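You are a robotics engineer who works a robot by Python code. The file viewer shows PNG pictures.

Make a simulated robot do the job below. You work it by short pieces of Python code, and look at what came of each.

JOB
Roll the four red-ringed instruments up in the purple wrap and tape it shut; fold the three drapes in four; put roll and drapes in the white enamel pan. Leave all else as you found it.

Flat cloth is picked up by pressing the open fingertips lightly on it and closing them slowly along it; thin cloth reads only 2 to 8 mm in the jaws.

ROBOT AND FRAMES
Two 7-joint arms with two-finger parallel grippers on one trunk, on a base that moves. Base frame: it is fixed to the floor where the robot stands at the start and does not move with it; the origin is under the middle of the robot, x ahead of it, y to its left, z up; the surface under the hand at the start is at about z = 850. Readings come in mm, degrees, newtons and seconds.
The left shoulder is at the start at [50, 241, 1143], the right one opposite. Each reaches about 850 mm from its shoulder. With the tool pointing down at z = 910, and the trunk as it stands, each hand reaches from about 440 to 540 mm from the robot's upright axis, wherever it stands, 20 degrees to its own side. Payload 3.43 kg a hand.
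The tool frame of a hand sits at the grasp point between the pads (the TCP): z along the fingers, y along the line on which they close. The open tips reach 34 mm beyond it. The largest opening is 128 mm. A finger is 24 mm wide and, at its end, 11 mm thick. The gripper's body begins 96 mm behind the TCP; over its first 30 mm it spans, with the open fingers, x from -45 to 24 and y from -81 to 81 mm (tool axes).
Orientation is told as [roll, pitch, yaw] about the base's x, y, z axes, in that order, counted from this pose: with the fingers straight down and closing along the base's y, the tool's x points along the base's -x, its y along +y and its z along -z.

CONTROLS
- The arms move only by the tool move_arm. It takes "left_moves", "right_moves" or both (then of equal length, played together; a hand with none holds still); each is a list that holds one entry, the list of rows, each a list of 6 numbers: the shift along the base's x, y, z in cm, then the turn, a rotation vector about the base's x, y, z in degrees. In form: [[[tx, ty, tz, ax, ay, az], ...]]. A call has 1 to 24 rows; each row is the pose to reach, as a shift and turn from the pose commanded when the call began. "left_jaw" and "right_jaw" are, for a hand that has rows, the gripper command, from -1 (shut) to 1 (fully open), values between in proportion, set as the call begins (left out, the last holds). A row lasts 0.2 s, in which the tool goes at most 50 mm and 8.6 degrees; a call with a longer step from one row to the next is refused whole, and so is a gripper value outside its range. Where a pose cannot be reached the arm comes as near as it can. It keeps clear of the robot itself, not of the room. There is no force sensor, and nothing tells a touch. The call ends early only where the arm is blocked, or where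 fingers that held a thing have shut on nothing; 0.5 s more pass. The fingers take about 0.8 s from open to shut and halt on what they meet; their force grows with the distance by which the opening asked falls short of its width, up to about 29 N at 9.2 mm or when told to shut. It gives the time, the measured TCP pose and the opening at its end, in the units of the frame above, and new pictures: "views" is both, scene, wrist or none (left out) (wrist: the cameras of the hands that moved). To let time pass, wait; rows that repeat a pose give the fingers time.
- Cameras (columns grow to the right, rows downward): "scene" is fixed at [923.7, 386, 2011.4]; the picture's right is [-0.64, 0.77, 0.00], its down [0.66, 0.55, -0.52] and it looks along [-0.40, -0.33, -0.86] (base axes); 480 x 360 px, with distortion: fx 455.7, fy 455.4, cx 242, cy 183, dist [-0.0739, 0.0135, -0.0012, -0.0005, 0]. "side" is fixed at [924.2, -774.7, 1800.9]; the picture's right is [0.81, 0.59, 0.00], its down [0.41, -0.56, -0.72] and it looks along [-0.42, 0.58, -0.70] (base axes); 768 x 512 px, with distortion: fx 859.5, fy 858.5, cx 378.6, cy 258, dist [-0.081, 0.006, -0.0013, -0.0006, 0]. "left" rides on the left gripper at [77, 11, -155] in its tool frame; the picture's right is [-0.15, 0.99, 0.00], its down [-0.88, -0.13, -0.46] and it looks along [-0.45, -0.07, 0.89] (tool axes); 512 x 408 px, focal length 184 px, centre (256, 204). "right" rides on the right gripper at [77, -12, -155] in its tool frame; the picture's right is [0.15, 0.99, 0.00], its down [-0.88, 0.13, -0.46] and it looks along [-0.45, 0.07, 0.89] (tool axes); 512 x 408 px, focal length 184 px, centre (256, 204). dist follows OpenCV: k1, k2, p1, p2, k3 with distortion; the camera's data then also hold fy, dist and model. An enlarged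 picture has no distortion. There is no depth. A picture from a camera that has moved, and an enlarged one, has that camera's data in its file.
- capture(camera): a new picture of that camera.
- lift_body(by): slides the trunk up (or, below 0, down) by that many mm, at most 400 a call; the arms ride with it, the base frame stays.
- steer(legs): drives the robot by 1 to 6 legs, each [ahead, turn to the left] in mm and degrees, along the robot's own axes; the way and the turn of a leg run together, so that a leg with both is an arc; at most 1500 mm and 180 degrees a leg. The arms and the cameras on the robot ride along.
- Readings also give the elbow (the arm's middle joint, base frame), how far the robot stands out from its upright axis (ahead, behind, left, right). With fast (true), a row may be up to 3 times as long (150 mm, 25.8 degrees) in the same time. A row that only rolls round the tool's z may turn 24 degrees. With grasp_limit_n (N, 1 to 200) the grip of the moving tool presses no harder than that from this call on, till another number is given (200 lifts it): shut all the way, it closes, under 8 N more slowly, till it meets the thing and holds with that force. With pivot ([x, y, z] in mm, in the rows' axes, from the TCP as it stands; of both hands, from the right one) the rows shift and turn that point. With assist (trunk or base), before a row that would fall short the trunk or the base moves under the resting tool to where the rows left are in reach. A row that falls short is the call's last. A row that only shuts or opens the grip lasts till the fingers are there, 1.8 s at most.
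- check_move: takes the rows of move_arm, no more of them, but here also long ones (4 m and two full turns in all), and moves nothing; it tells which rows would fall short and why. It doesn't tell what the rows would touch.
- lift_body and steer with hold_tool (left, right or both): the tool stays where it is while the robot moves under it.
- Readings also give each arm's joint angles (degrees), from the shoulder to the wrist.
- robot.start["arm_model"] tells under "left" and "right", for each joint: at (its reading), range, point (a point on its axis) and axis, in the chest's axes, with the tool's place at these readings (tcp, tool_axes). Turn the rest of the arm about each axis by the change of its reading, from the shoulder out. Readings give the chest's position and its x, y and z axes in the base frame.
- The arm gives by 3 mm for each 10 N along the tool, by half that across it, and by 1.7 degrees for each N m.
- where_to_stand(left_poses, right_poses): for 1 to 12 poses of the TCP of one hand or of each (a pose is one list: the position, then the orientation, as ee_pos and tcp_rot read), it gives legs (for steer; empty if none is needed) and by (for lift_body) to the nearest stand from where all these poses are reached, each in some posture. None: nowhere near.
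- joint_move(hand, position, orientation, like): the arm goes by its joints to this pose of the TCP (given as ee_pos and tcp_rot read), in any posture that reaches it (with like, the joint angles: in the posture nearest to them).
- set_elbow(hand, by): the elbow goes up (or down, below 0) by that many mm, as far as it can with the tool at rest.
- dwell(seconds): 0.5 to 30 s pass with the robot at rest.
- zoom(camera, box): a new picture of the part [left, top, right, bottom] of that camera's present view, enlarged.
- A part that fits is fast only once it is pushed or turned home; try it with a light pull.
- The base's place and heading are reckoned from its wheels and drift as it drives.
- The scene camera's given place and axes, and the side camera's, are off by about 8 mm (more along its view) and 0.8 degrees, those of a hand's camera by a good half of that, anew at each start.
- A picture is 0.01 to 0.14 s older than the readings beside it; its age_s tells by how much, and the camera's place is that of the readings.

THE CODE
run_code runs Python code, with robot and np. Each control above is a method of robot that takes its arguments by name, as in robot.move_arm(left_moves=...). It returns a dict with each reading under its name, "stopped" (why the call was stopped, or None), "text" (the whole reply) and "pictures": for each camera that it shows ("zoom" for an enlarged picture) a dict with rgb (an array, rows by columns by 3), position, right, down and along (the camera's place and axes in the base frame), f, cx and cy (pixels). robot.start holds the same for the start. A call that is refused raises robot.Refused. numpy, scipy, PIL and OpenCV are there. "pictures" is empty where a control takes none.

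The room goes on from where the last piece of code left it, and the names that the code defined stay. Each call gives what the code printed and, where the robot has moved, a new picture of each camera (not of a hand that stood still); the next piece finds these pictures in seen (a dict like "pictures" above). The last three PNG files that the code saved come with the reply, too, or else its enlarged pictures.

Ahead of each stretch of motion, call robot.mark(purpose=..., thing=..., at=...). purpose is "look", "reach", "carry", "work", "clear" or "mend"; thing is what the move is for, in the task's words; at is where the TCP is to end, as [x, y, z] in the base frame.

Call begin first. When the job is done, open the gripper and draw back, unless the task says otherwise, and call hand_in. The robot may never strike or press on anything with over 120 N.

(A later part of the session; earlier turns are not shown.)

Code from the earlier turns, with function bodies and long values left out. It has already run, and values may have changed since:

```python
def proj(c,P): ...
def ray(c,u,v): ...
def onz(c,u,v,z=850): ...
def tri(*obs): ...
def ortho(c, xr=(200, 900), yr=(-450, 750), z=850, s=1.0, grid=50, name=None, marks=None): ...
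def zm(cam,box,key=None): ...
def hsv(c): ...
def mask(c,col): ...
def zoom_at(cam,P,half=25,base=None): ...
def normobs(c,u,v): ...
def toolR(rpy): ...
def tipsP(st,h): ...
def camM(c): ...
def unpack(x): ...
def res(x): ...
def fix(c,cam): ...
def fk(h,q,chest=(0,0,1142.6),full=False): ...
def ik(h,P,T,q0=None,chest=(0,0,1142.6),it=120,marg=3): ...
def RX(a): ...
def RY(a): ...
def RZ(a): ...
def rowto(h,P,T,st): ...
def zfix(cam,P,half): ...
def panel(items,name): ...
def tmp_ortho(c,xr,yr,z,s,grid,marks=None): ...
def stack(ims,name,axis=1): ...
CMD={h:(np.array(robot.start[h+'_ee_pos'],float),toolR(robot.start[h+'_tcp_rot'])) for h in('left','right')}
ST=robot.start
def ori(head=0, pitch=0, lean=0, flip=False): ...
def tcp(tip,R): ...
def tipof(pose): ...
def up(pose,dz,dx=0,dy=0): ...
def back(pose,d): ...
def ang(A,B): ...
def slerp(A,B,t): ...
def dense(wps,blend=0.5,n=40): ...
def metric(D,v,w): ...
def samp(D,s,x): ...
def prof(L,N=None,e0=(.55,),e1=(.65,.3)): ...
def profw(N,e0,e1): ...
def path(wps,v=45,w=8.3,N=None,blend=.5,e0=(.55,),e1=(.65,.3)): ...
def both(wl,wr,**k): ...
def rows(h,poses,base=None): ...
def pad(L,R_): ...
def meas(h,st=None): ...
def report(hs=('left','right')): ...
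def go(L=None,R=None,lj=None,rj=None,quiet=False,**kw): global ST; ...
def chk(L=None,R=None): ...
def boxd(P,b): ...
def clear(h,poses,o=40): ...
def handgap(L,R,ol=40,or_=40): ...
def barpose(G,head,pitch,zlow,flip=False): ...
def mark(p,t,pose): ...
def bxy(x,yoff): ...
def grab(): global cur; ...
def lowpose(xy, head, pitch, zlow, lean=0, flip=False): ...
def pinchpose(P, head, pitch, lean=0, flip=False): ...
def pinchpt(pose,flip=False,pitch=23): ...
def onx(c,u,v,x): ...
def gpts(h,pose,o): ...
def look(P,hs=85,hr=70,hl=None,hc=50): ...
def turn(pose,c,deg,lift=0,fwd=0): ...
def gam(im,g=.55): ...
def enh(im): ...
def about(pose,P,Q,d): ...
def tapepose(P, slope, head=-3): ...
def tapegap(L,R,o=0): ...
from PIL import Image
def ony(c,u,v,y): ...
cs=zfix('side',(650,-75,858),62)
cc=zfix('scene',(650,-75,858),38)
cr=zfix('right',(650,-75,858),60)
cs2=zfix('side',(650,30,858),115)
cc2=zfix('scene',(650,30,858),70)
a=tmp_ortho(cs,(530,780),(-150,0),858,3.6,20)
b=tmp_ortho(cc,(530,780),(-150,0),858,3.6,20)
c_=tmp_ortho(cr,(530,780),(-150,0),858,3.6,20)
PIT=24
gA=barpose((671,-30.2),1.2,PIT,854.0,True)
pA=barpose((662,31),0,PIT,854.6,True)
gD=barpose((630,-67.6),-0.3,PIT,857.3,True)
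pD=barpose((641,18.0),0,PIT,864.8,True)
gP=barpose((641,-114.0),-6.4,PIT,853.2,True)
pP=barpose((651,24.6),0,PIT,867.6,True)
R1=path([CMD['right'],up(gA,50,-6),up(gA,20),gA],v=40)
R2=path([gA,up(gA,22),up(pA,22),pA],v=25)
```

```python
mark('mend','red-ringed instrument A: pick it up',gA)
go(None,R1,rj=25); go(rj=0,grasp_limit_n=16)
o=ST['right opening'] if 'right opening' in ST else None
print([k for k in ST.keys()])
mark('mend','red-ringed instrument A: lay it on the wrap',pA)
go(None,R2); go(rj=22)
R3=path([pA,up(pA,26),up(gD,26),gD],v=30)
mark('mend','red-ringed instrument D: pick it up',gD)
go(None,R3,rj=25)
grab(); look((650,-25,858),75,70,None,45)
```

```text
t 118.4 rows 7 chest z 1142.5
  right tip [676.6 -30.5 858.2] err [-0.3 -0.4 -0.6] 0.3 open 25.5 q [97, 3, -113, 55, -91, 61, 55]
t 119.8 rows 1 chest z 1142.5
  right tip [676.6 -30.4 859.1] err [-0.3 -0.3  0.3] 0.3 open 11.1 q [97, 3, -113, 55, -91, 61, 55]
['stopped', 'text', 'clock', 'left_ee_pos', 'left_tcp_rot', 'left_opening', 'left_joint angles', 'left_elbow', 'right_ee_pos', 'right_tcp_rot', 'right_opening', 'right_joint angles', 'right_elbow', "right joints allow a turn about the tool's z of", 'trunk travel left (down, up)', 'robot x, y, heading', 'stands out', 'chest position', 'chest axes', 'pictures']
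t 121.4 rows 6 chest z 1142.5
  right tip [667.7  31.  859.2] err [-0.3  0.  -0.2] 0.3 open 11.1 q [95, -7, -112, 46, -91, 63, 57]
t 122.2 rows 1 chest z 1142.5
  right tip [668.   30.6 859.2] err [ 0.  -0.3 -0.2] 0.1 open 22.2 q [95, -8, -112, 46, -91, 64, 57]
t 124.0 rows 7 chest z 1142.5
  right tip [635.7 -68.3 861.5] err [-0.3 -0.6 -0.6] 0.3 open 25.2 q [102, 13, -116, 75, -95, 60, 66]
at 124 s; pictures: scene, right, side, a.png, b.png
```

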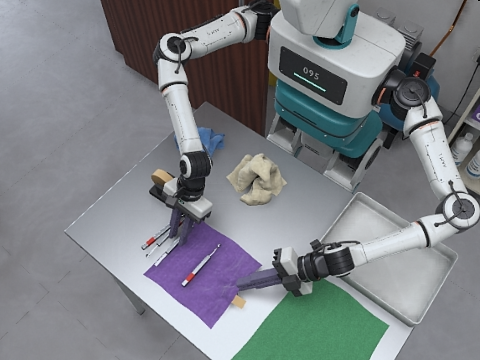

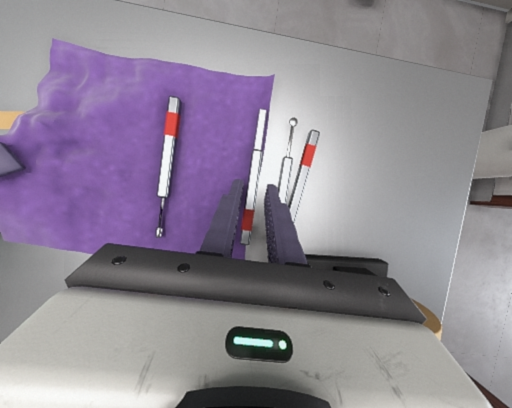

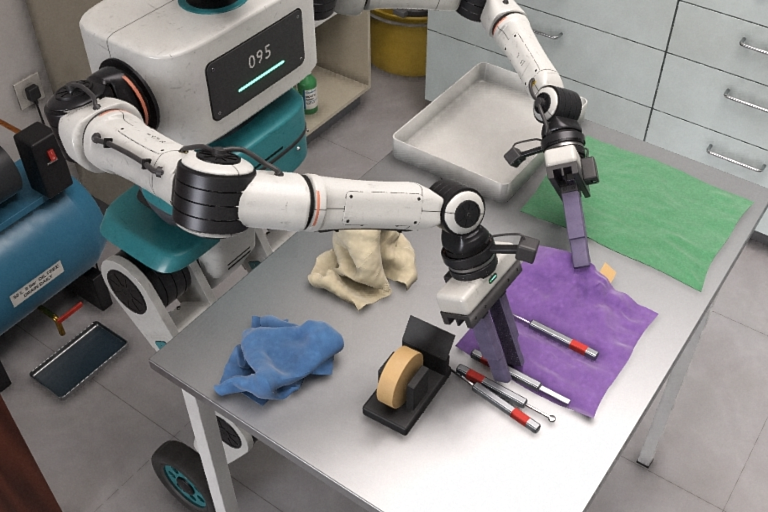

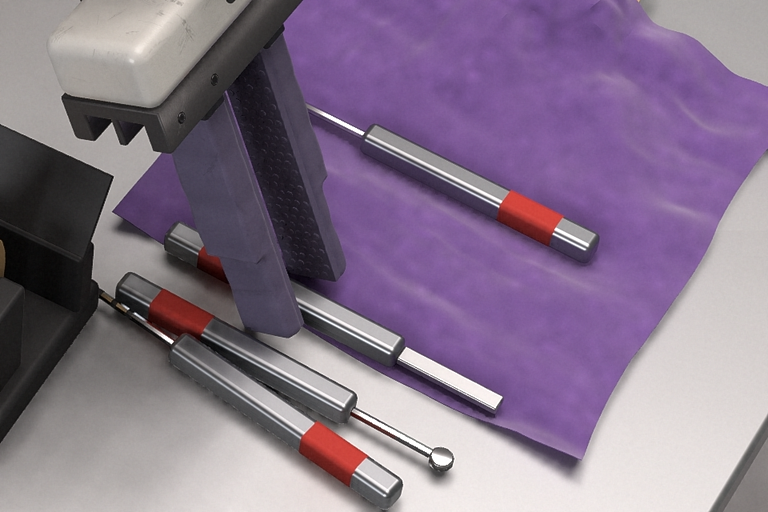

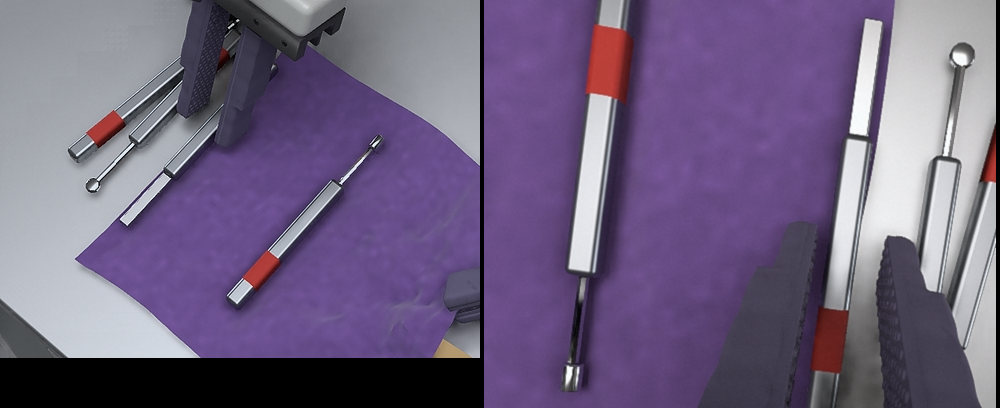

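```python
go(rj=0,grasp_limit_n=16)
grab()
cs=zfix('side',(650,20,858),55); cc=zfix('scene',(650,20,858),34)
a=tmp_ortho(cs,(550,750),(-10,70),858,4,10); b=tmp_ortho(cc,(550,750),(-10,70),858,4,10)
stack([a,b],'d.png')
```

```text
t 125.5 rows 1 chest z 1142.5
  right tip [635.6 -68.2 862.6] err [-0.4 -0.4  0.5] 0.3 open 11.1 q [102, 13, -116, 75, -95, 60, 66]
at 126 s; pictures: scene, right, side, _t.png, d.png
```

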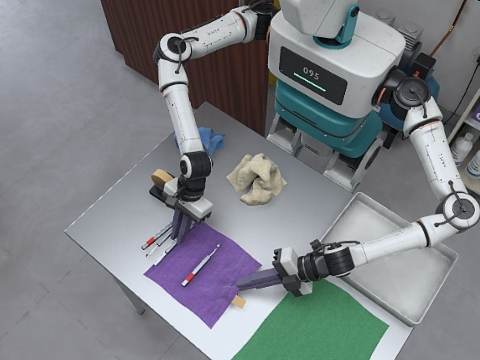

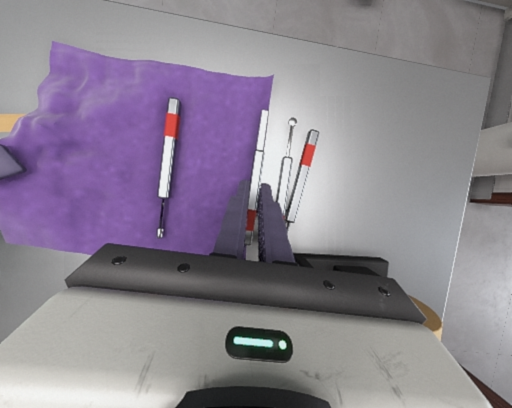

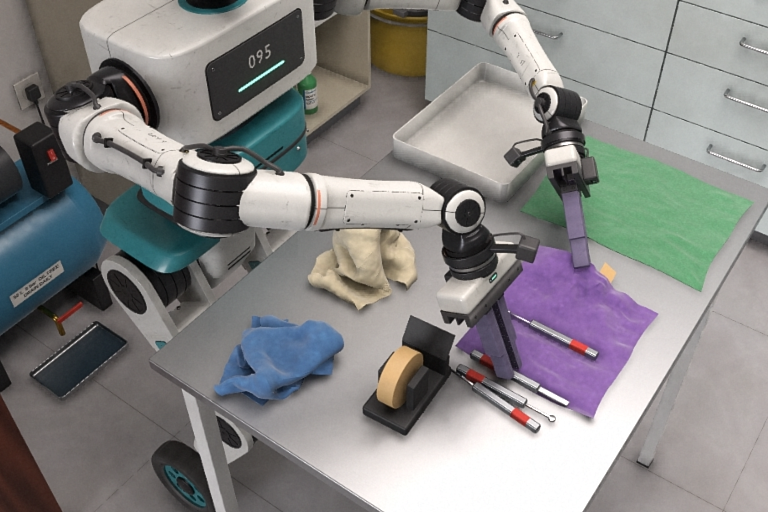

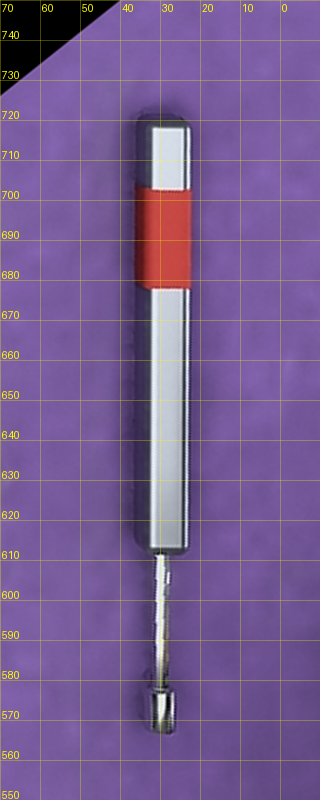

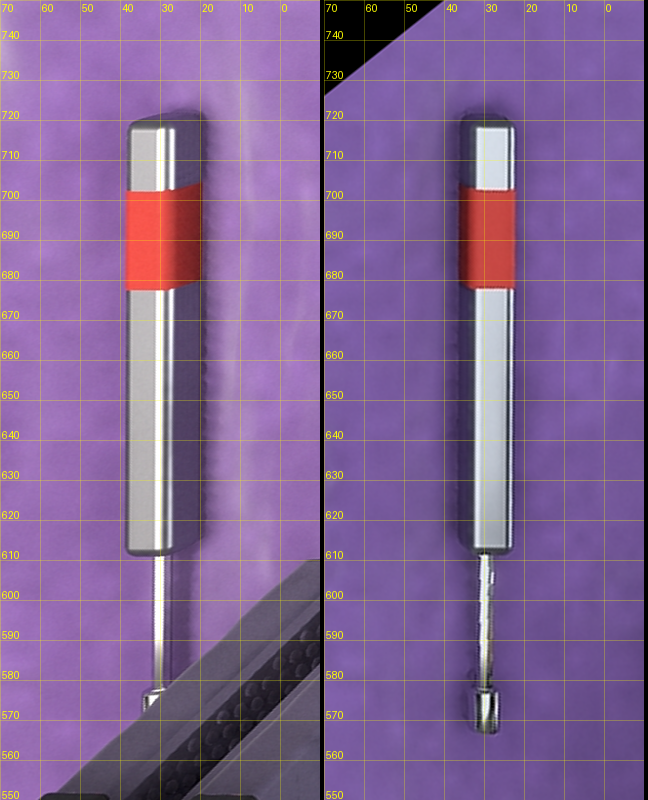

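```python
pD=barpose((641,17.7),0,PIT,865.0,True)
R=path([gD,up(gD,20),up(pD,14,0,-4),pD],v=22)
mark('mend','red-ringed instrument D: lay it beside A',pD)
go(None,R); go(rj=18)
PP=17
gP=barpose((643,-113.4),-6.4,PP,853.2,True); pP=barpose((653,24.2),0,PP,867.6,True)
chk(None,[gP,pP]); clear('right',[gP],46)
grab(); look((650,20,858),55,70,None,34)
```

```text
t 127.3 rows 7 chest z 1142.5
  right tip [647.2  17.1 870.2] err [ 0.2 -0.5  0.4] 0.2 open 11.1 q [99, -2, -113, 58, -92, 64, 63]
t 128.1 rows 1 chest z 1142.5
  right tip [647.1  17.1 870.1] err [ 0.1 -0.5  0.3] 0.2 open 18.1 q [99, -2, -113, 58, -92, 64, 63]
chk 2 every row is in reach
right clear {'fing-table': (2.9, 0), 'body-disp': (17.6, 0)}
at 128 s; pictures: scene, right, side, a.png, b.png
```

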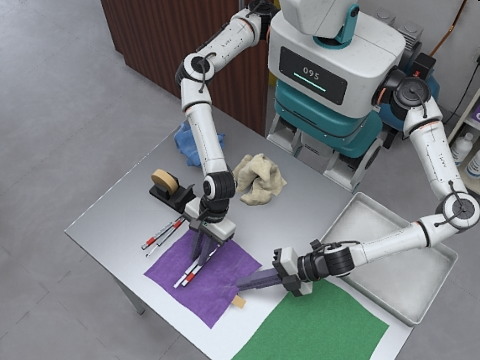

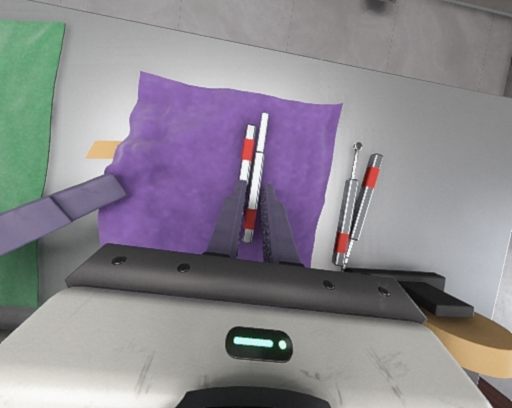

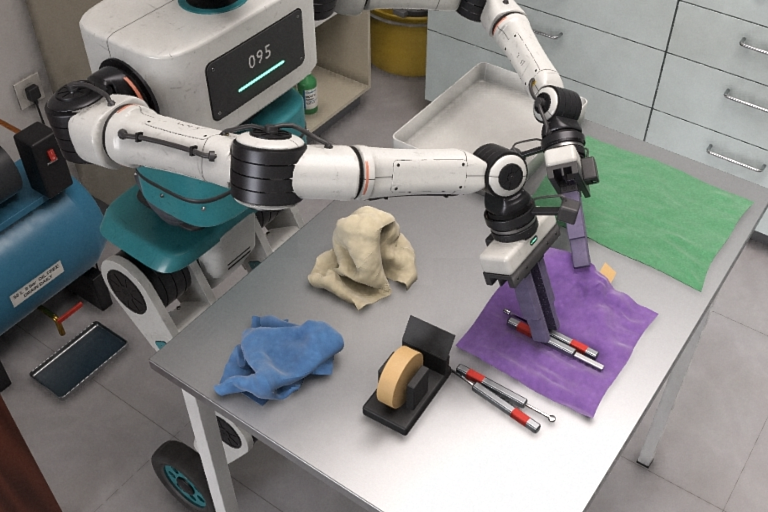

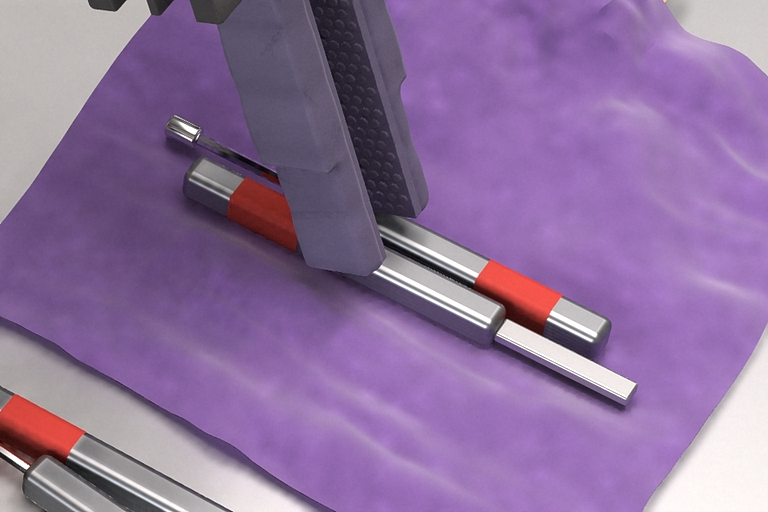

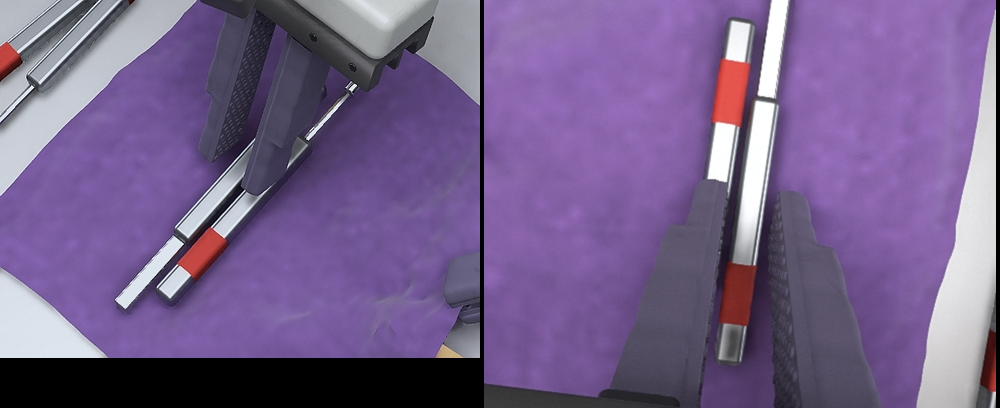

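```python
R=path([pD,up(pD,24),up(gP,32),gP],v=32)
clear('right',R,46)
mark('mend','red-ringed instruments B and C: pick them up together',gP)
go(None,R,rj=46); go(rj=0,grasp_limit_n=16)
grab(); look((640,-110,858),55,70,None,34)
cs=zfix('side',(650,20,858),55); cc=zfix('scene',(650,20,858),34)
a=tmp_ortho(cs,(550,750),(-10,60),858,4,10); b=tmp_ortho(cc,(550,750),(-10,60),858,4,10)
stack([a,b],'d.png')
```

```text
right clear {'fing-table': (2.9, 7), 'body-disp': (17.6, 7)}
t 130.2 rows 8 chest z 1142.8
  right tip [ 648.7 -114.3  857.1] err [-0.3 -0.2  0.4] 0.1 open 46.2 q [99, 14, -113, 64, -87, 66, 57]
t 135.3 rows 1 chest z 1142.8
  right tip [ 648.7 -114.4  857. ] err [-0.3 -0.3  0.3] 0.1 open 23.3 q [99, 14, -113, 64, -87, 66, 57]
at 141 s; pictures: scene, right, side, b.png, _t.png, d.png
```

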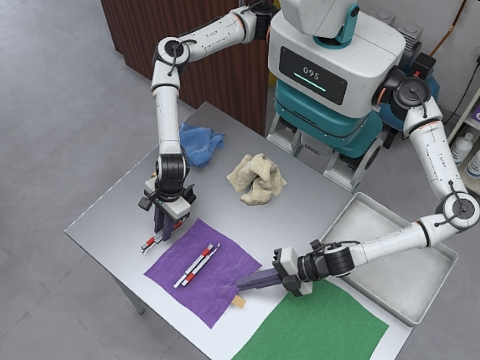

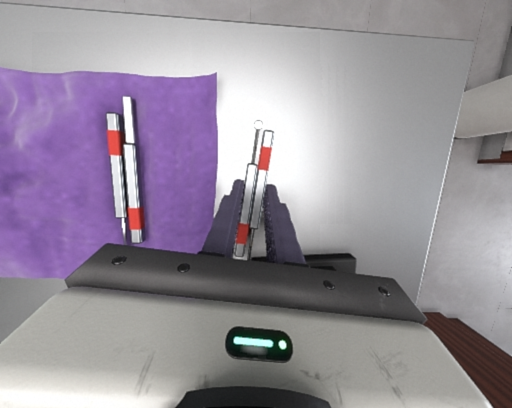

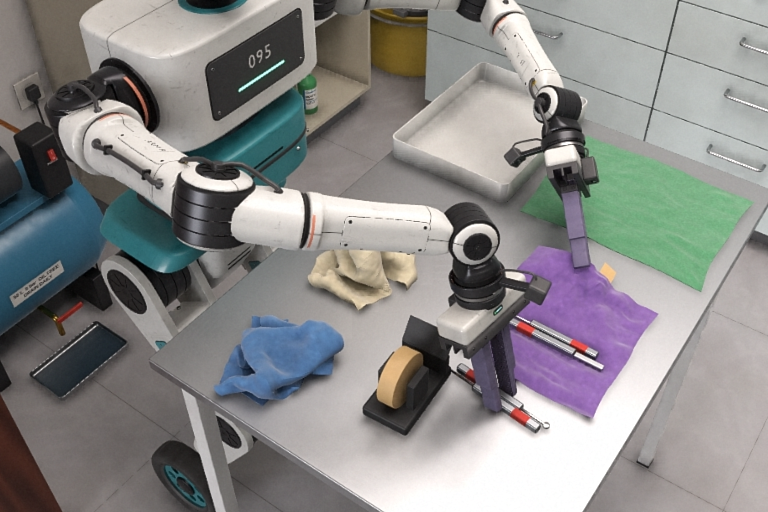

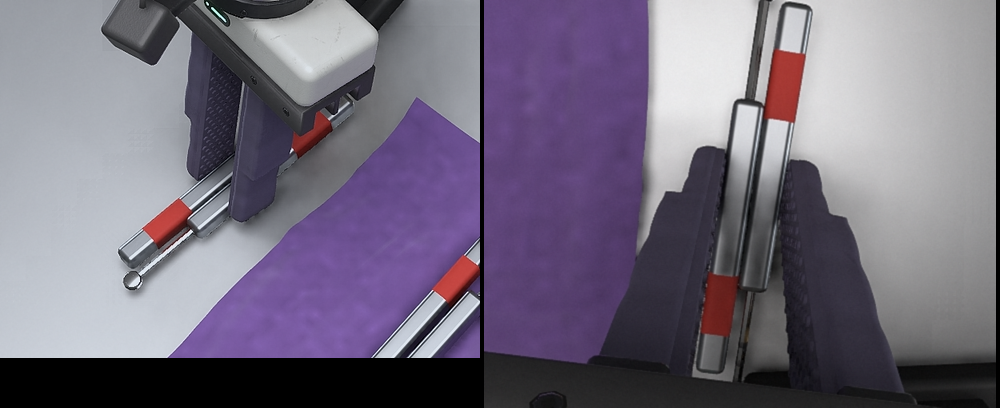

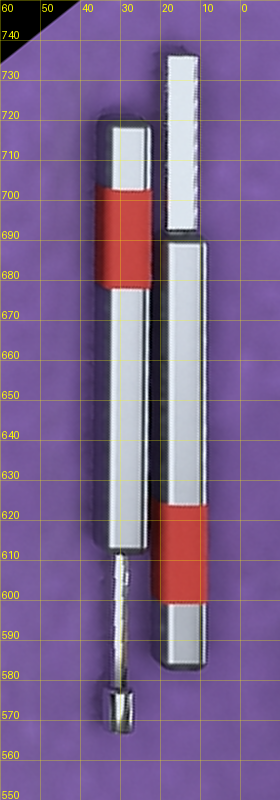

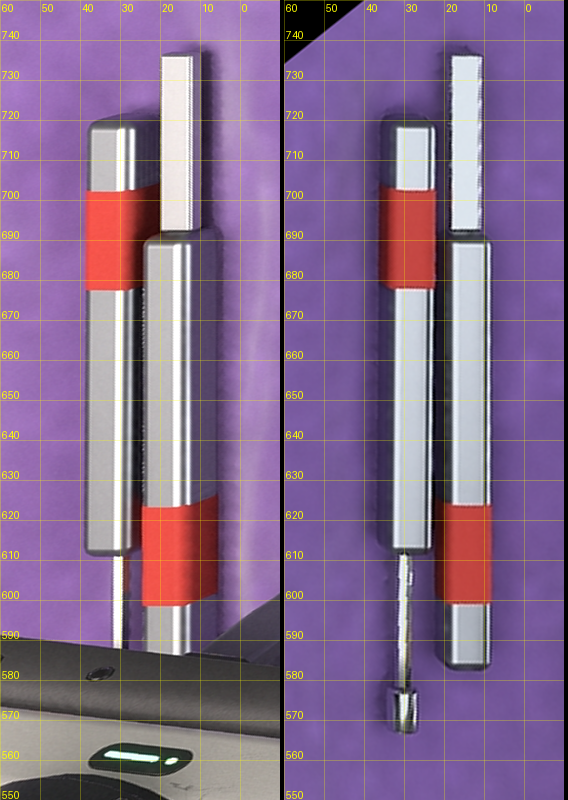

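```python
pP=barpose((653,23.5),0,PP,867.5,True)
R=path([gP,up(gP,34,4,2),up(pP,16,0,-8),up(pP,6),pP],v=28,e1=(.6,.3,.12))
clear('right',R,24)
mark('mend','red-ringed instruments B and C: lay them on A and D',pP)
go(None,R); go(rj=30)
grab(); look((650,20,865),55,70,None,34)
cs=zfix('side',(650,-60,853),60); cc=zfix('scene',(650,-60,853),38)
a=tmp_ortho(cs,(530,780),(-100,-20),851.5,3.6,10); b=tmp_ortho(cc,(530,780),(-100,-20),851.5,3.6,10)
import os
stack([a,b],'d.png'); os.remove('/tmp/_t.png')
```

```text
right clear {'fing-table': (17.2, 0)}
t 144.1 rows 9 chest z 1142.8
  right tip [658.9  23.8 870.3] err [-0.1  0.2 -0.7] 0.1 open 23.3 q [95, -10, -109, 36, -84, 70, 47]
t 145.1 rows 1 chest z 1142.8
  right tip [659.2  23.3 870.9] err [ 0.2 -0.3 -0.1] 0.1 open 30.3 q [95, -10, -109, 36, -84, 70, 47]
at 145 s; pictures: scene, right, side, a.png, b.png, d.png
```

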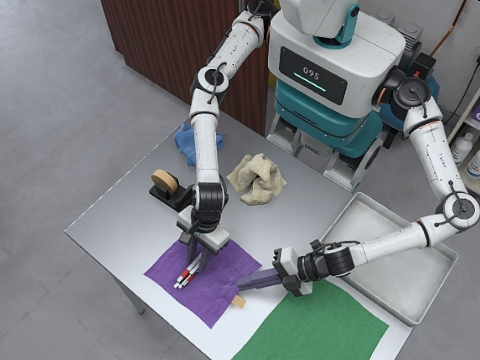

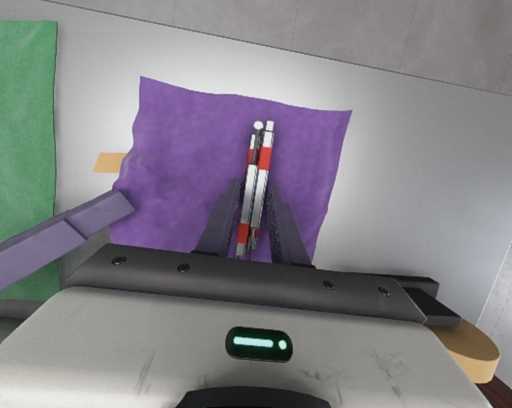

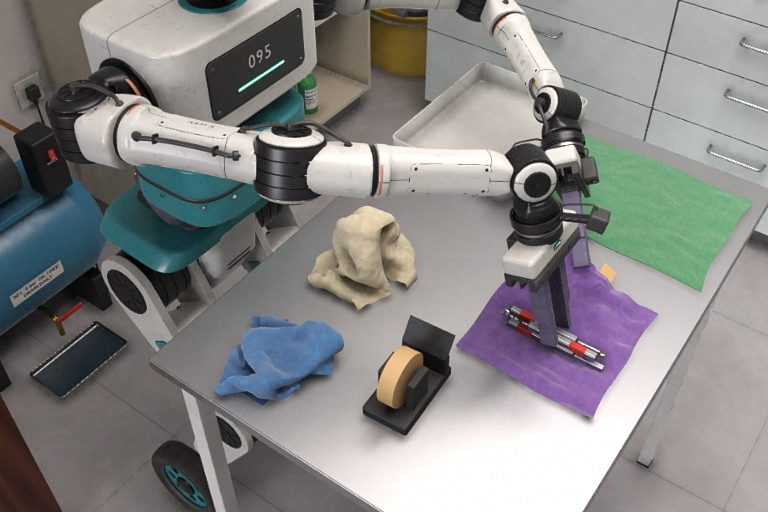

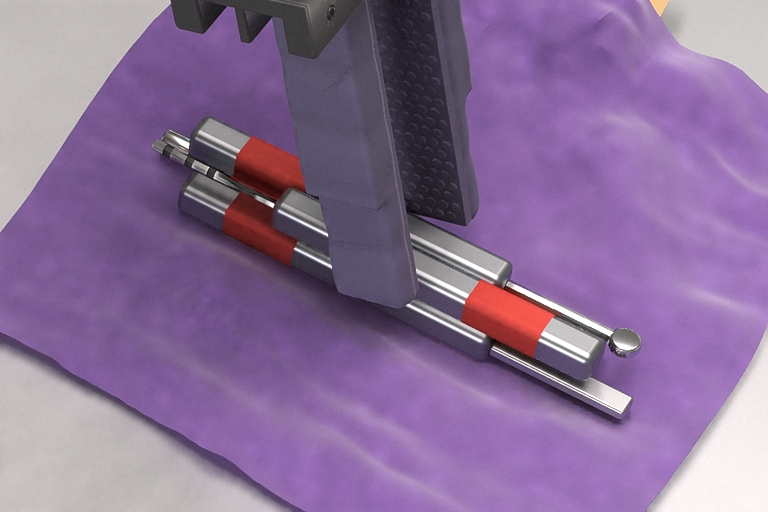

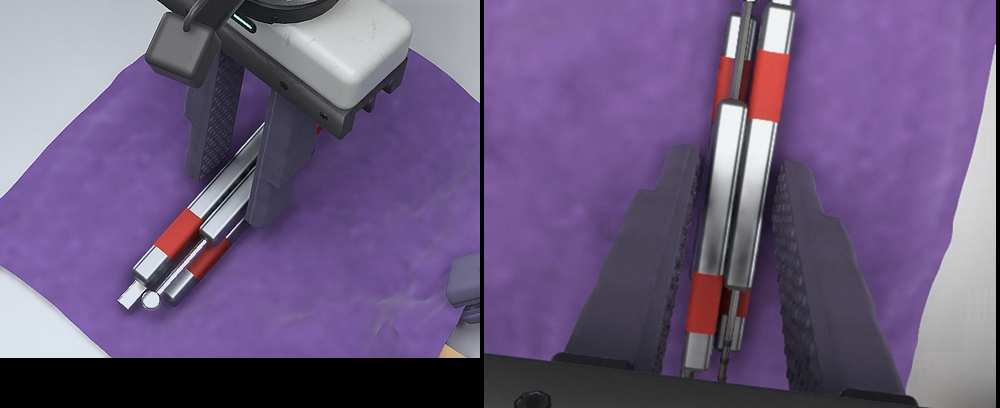

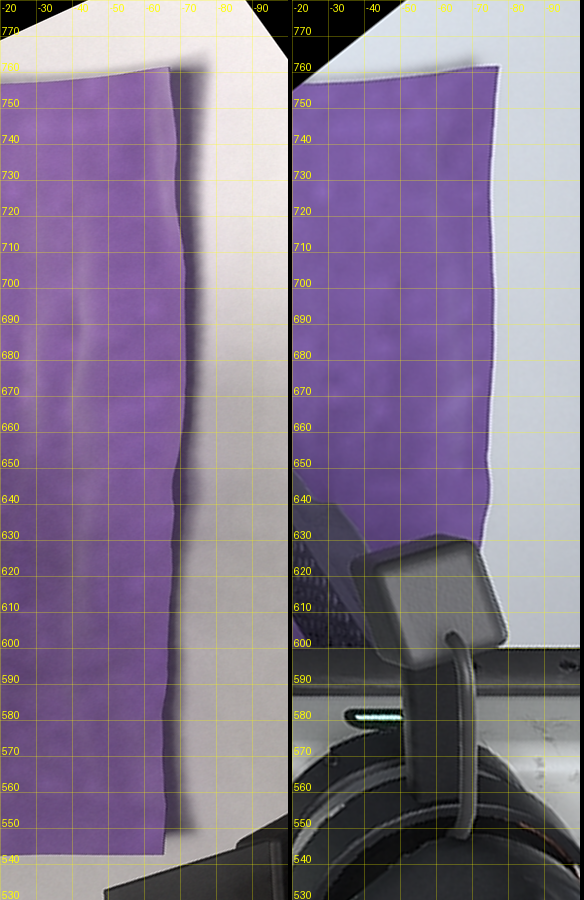

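```python
gE=lowpose((646,-62.5),0,9,850.3,0,True)
R=path([pP,up(pP,26),up(gE,40,0,10),up(gE,12),gE],v=30,e1=(.6,.3,.12))
Lf2=up(CMD['left'],-4,0,-8); L=path([CMD['left'],Lf2],N=len(R))
clear('right',R,28); clear('left',L,2)
if 'every row' in chk(L,R):
    mark('reach','purple wrap: pinch its right hem',gE)
    go(L,R,rj=28)
    grab(); look((650,-60,858),45,60,None,30)
```

```text
right clear {'fing-table': (0.0, 6)}
left clear {'fing-table': (18.8, 6), 'body-table': (27.8, 6), 'cam-pan': (15.8, 5)}
chk 7 every row is in reach
t 146.8 rows 7 chest z 1142.9
  left tip [634.6 141.7 883. ] err [0.1 0.  0.2] 0.2 open 1.9 q [71, 54, -86, 92, -76, 22, -143]
  right tip [655.7 -62.5 853.8] err [-0.3 -0.1  1.6] 0.3 open 27.4 q [93, 0, -107, 37, -80, 75, 37]
at 147 s; pictures: scene, right, left, side, a.png, b.png
```

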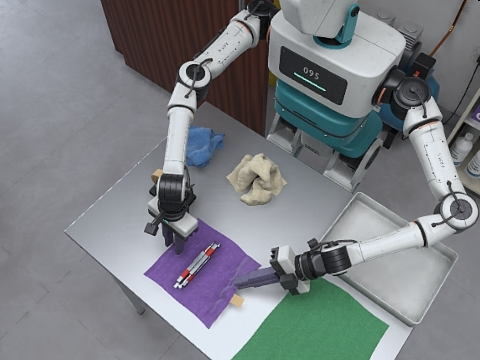

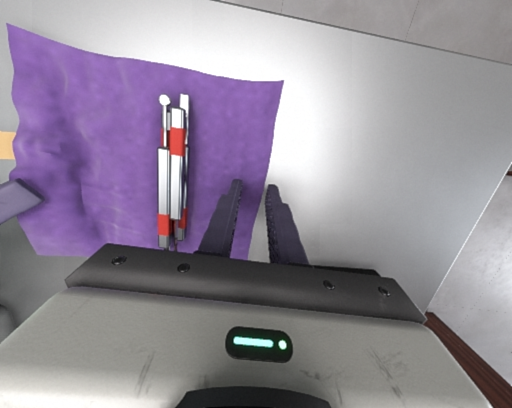

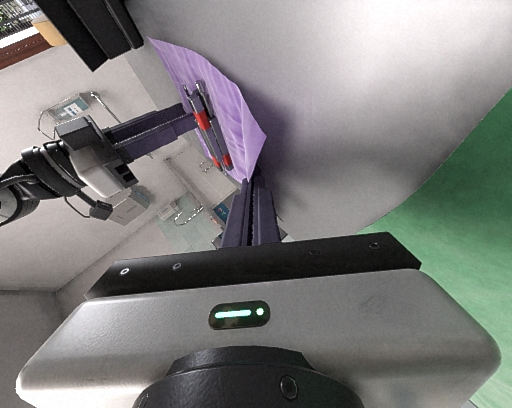

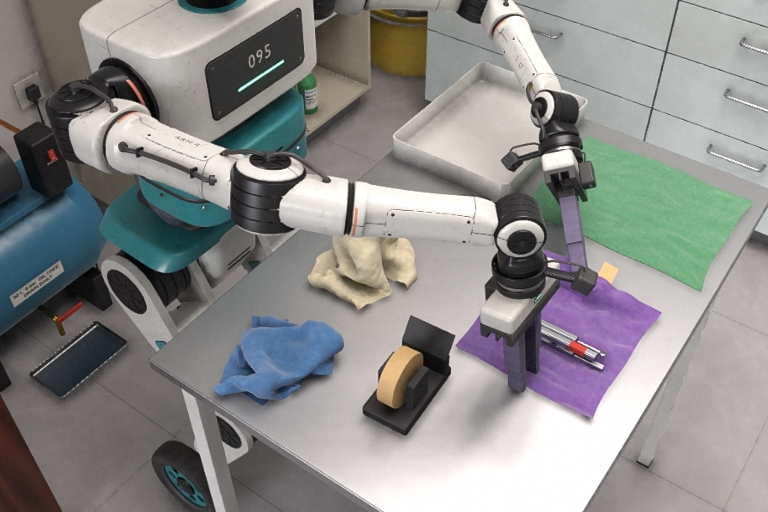

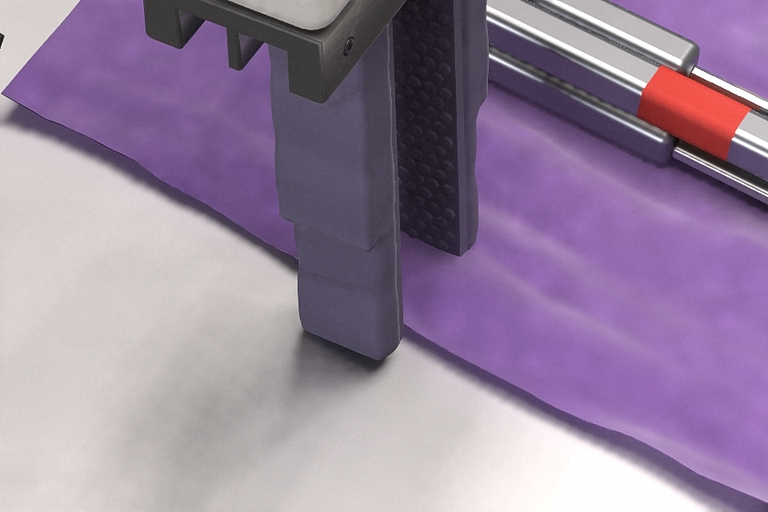

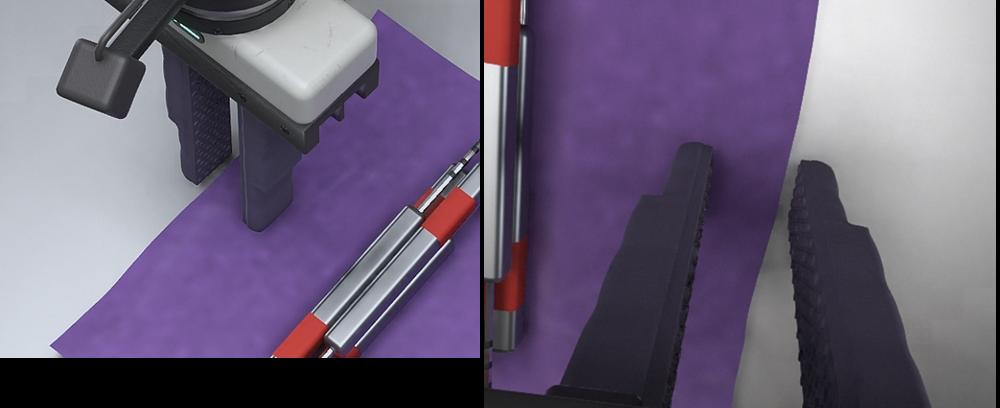

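```python
R=[up(gE,0,0,dy) for dy in (2.5,6,9,11.5,12.5)]
mark('work','purple wrap: pinch its right hem',R[-1])
go(None,R,rj=0,grasp_limit_n=9)
grab(); look((650,-50,860),45,60,None,30)
```

```text
t 148.4 rows 5 chest z 1142.8
  right tip [655.8 -49.6 853.8] err [-0.2  0.3  1.6] 0.3 open 8.1 q [93, -3, -106, 34, -80, 75, 36]
at 149 s; pictures: scene, right, side, a.png, b.png
```

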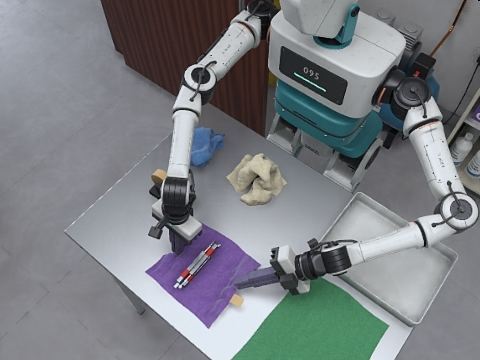

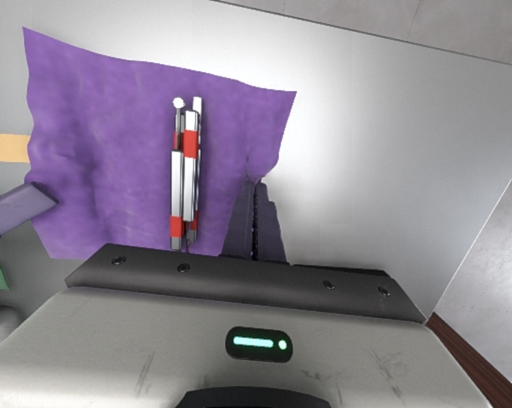

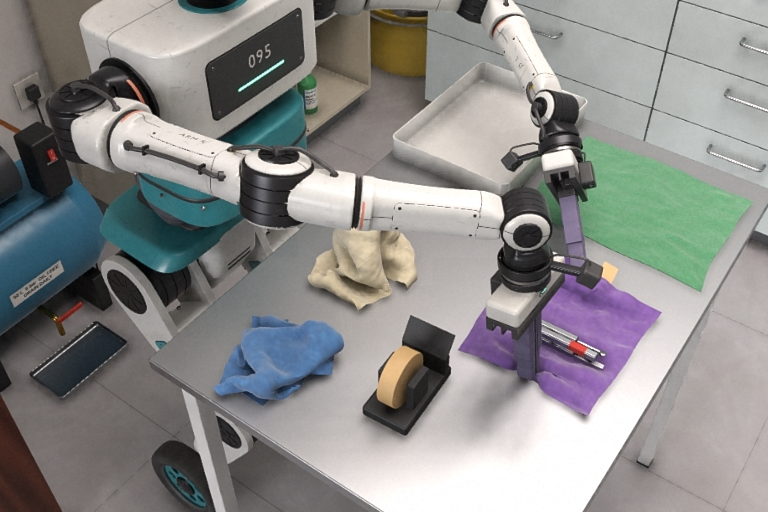

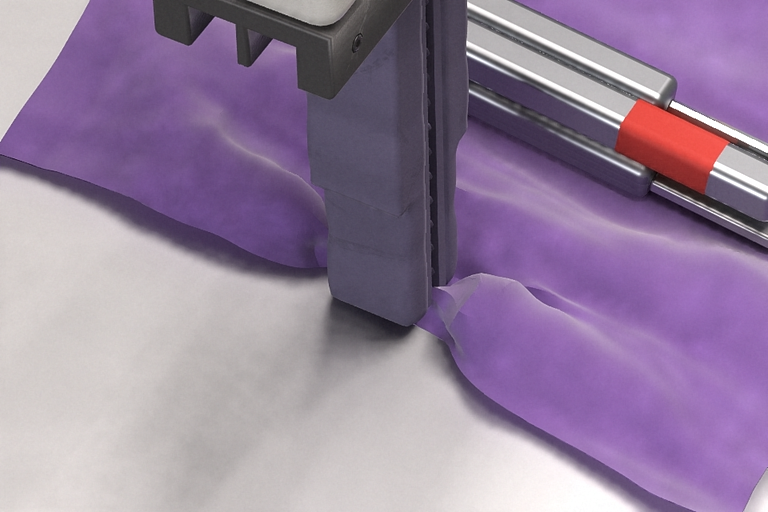

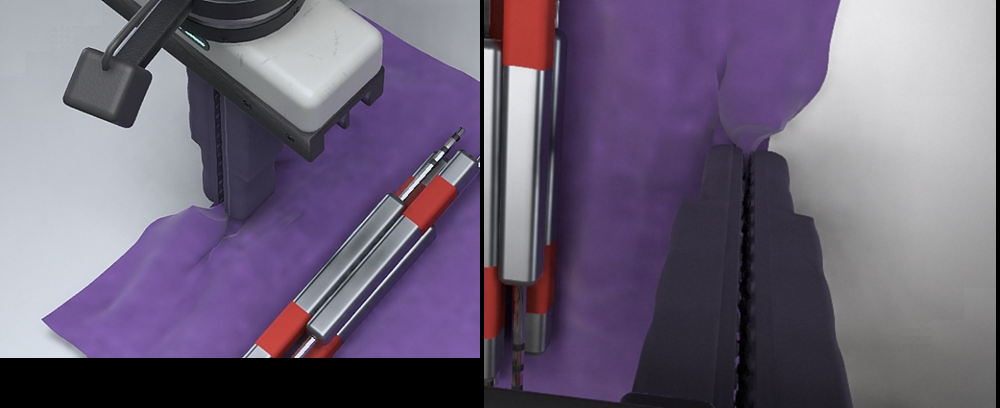

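```python
pts=[(-38,880,10),(-15,899,12),(10,905,14),(29,897,16),(39,883,16)]
wr=[CMD['right']]+[lowpose((646,y),0,p,z,0,True) for y,z,p in pts]
R=path(wr,v=17,w=5)
if 'every row' in chk(None,R):
    handgap([CMD['left']],R,2,5)
    mark('work','purple wrap: fold the short flap over the instruments',R[-1])
    go(None,R,grasp_limit_n=18)
    grab(); look((650,25,870),65,80,None,42)
```

```text
chk 9 every row is in reach
handgap (np.float64(69.0), 8, 'body', 'body')
t 151.2 rows 9 chest z 1142.8
  right tip [655.5  38.4 886.1] err [-0.2 -0.5 -0.3] 0.3 open 1.9 q [95, -14, -107, 30, -83, 74, 44]
at 152 s; pictures: scene, right, side, a.png, b.png
```

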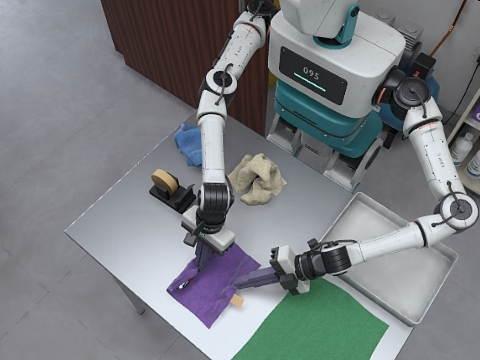

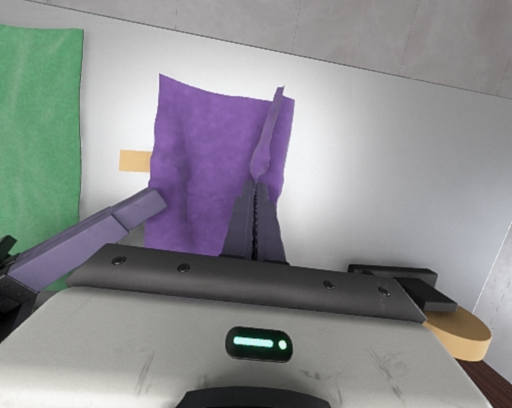

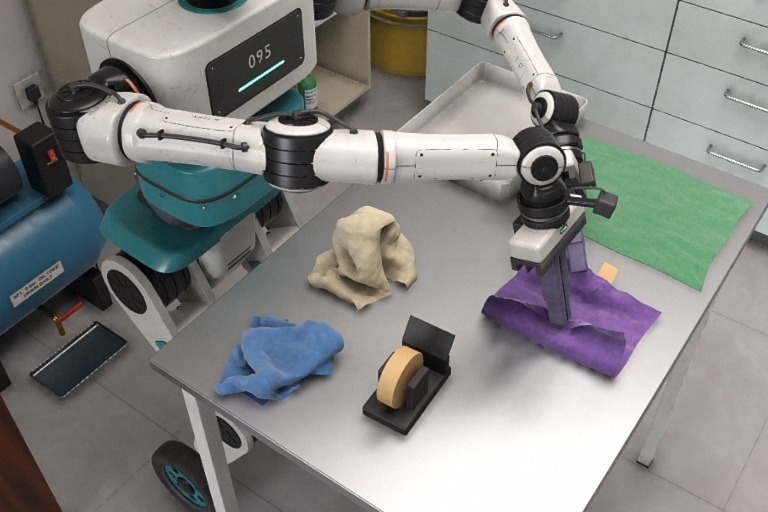

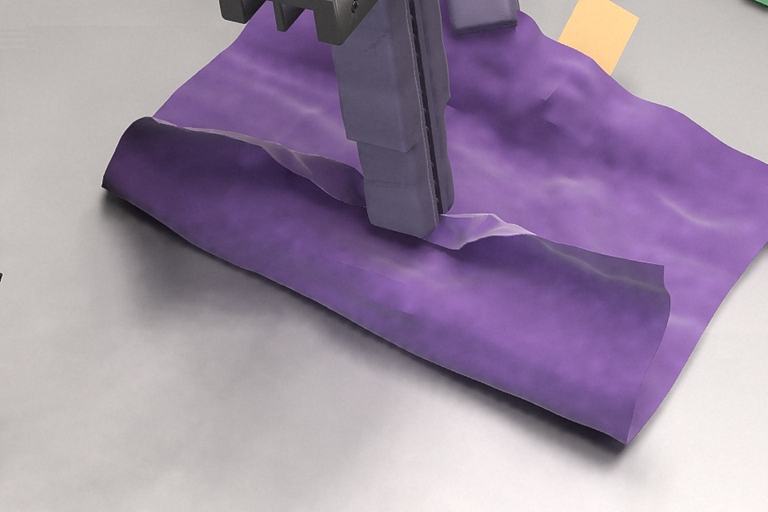

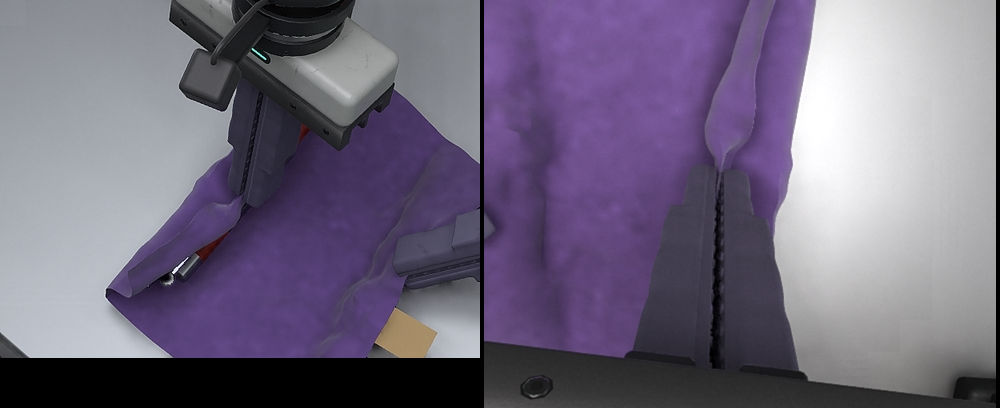

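```python
pts=[(48,882.5),(55,881),(62,880),(67,877),(67.5,869),(67,862),(66.5,858.5)]
R=[lowpose((646,y),0,17,z,0,True) for y,z in pts]
if 'every row' in chk(None,R):
    handgap([CMD['left']],R,2,30)
    mark('work','purple wrap: tuck the short flap round the instruments',R[-1])
    go(None,R,rj=30)
    grab(); look((650,30,870),65,80,70,42)
```

```text
chk 7 right hand would fall short: row 3, 4, 5, 6, 7 (row 3: the arm would meet the robot's body; short by 6.0 mm and 0.0 degrees; no clear posture reaches the last pose from here; it does with the base 100.0 mm ahead and 0.0 to the left; it does with the tool turned by [10.0, -11.0, 3.0] degrees about the base axes; with assist the robot looks for a place from which the rows are in reach)
at 152 s; pictures: scene, side
```

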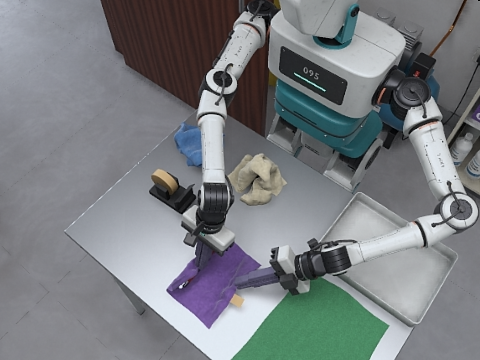

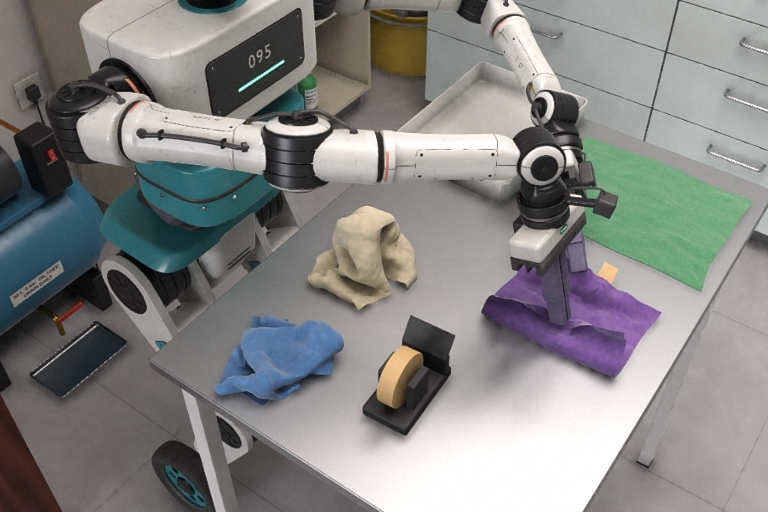

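```python
pts=[(48,882.5,20),(55,881,24),(62,880,27),(67,877,29),(67.5,869,29),(67,862,29),(66.5,857.5,29)]
R=[lowpose((644,y),0,p,z,0,True) for y,z,p in pts]
if 'every row' in chk(None,R):
    handgap([CMD['left']],R,2,30)
    mark('work','purple wrap: tuck the short flap round the instruments',R[-1])
    go(None,R,rj=30)
    grab(); look((650,30,870),65,80,70,42)
```

```text
chk 7 every row is in reach
handgap (np.float64(22.9), 6, 'body', 'body')
t 153.4 rows 7 chest z 1141.7
  right tip [652.2  66.3 863.1] err [-0.6 -0.1 -0.3] 0.2 open 30.0 q [98, -11, -117, 52, -93, 60, 69]
at 153 s; pictures: scene, right, side, a.png, b.png
```

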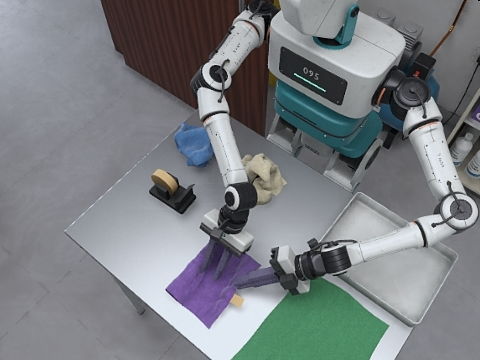

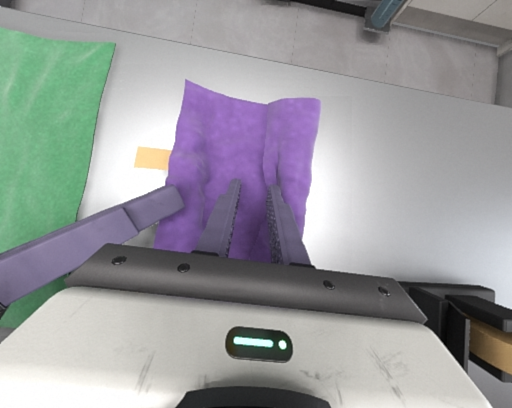

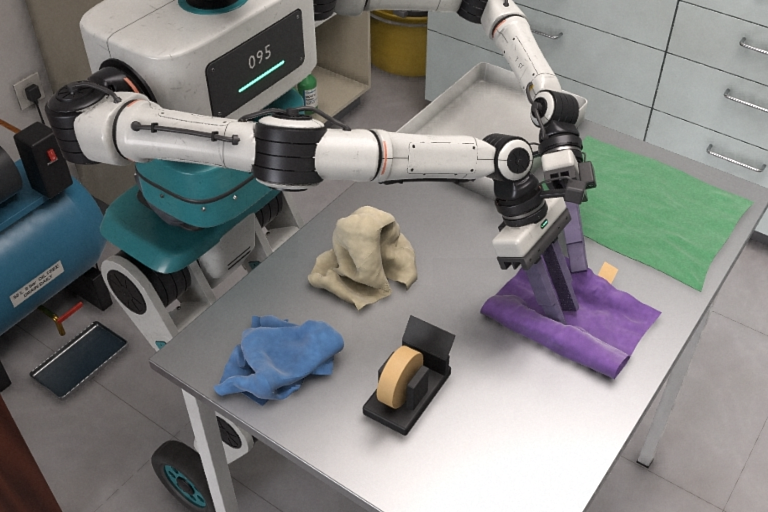

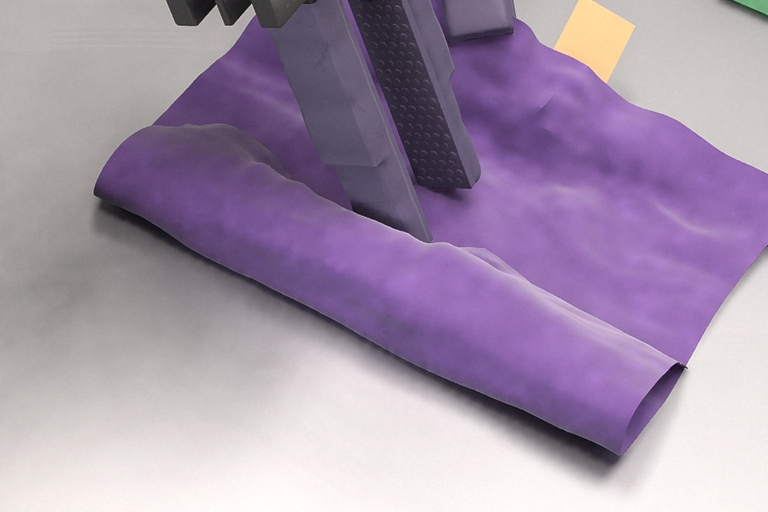

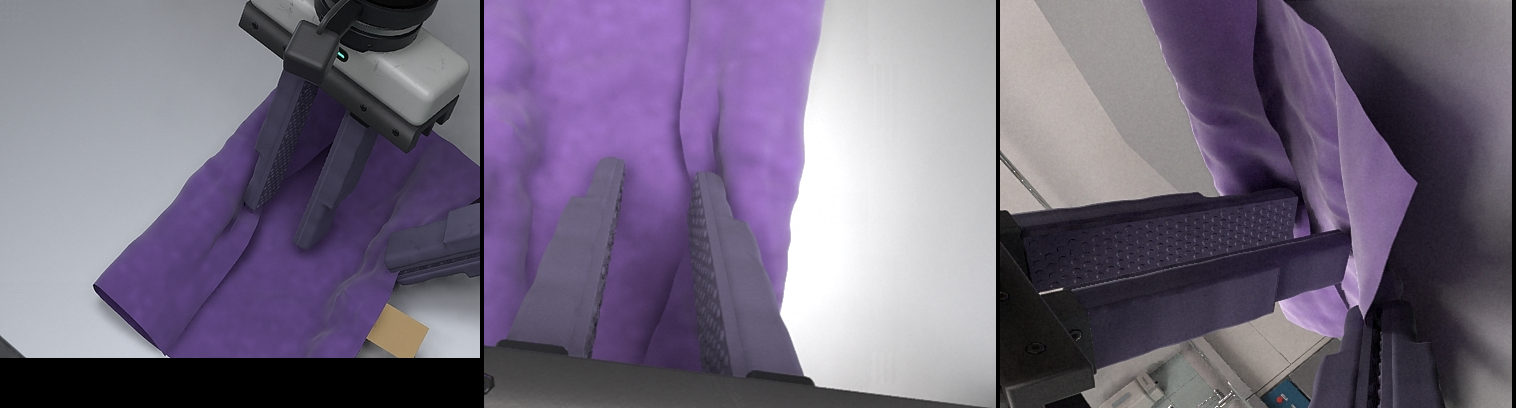

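```python
Rq=tcp((684,14,892),ori(0,28,-30,True))
wr=[CMD['right'],lowpose((644,70),0,29,872,0,True),lowpose((648,62),0,29,886,-3,True),tcp((668,36,893),ori(0,28,-17,True)),Rq]
R=path(wr,v=17,w=6)
Lq=pinchpose((628,112,922),0,35,45)
Lm=path([CMD['left'],pinchpose((628,134,902),0,35,50),Lq],N=4)
L=[CMD['left']]*(len(R)-4)+Lm
print(len(R)); handgap(L,R,2,30)
if 'every row' in chk(L,R):
    mark('work','purple wrap: raise the long flap',Lq)
    go(L,R,rj=14)
    grab(); look((650,40,875),75,80,70,48)
```

```text
8
handgap (np.float64(22.9), 0, 'body', 'body')
chk 8 every row is in reach
t 155.6 rows 8 chest z 1142.0
  left tip [634.4 115.1 925.4] err [-0.1 -0.   0.2] 0.2 open 1.9 q [86, 51, -95, 97, -94, 28, -119]
  right tip [684.   13.9 892.6] err [-0.   0.   0.6] 0.3 open 13.7 q [94, 17, -106, 69, -88, 38, 61]
at 156 s; pictures: scene, right, left, side, a.png, b.png
```

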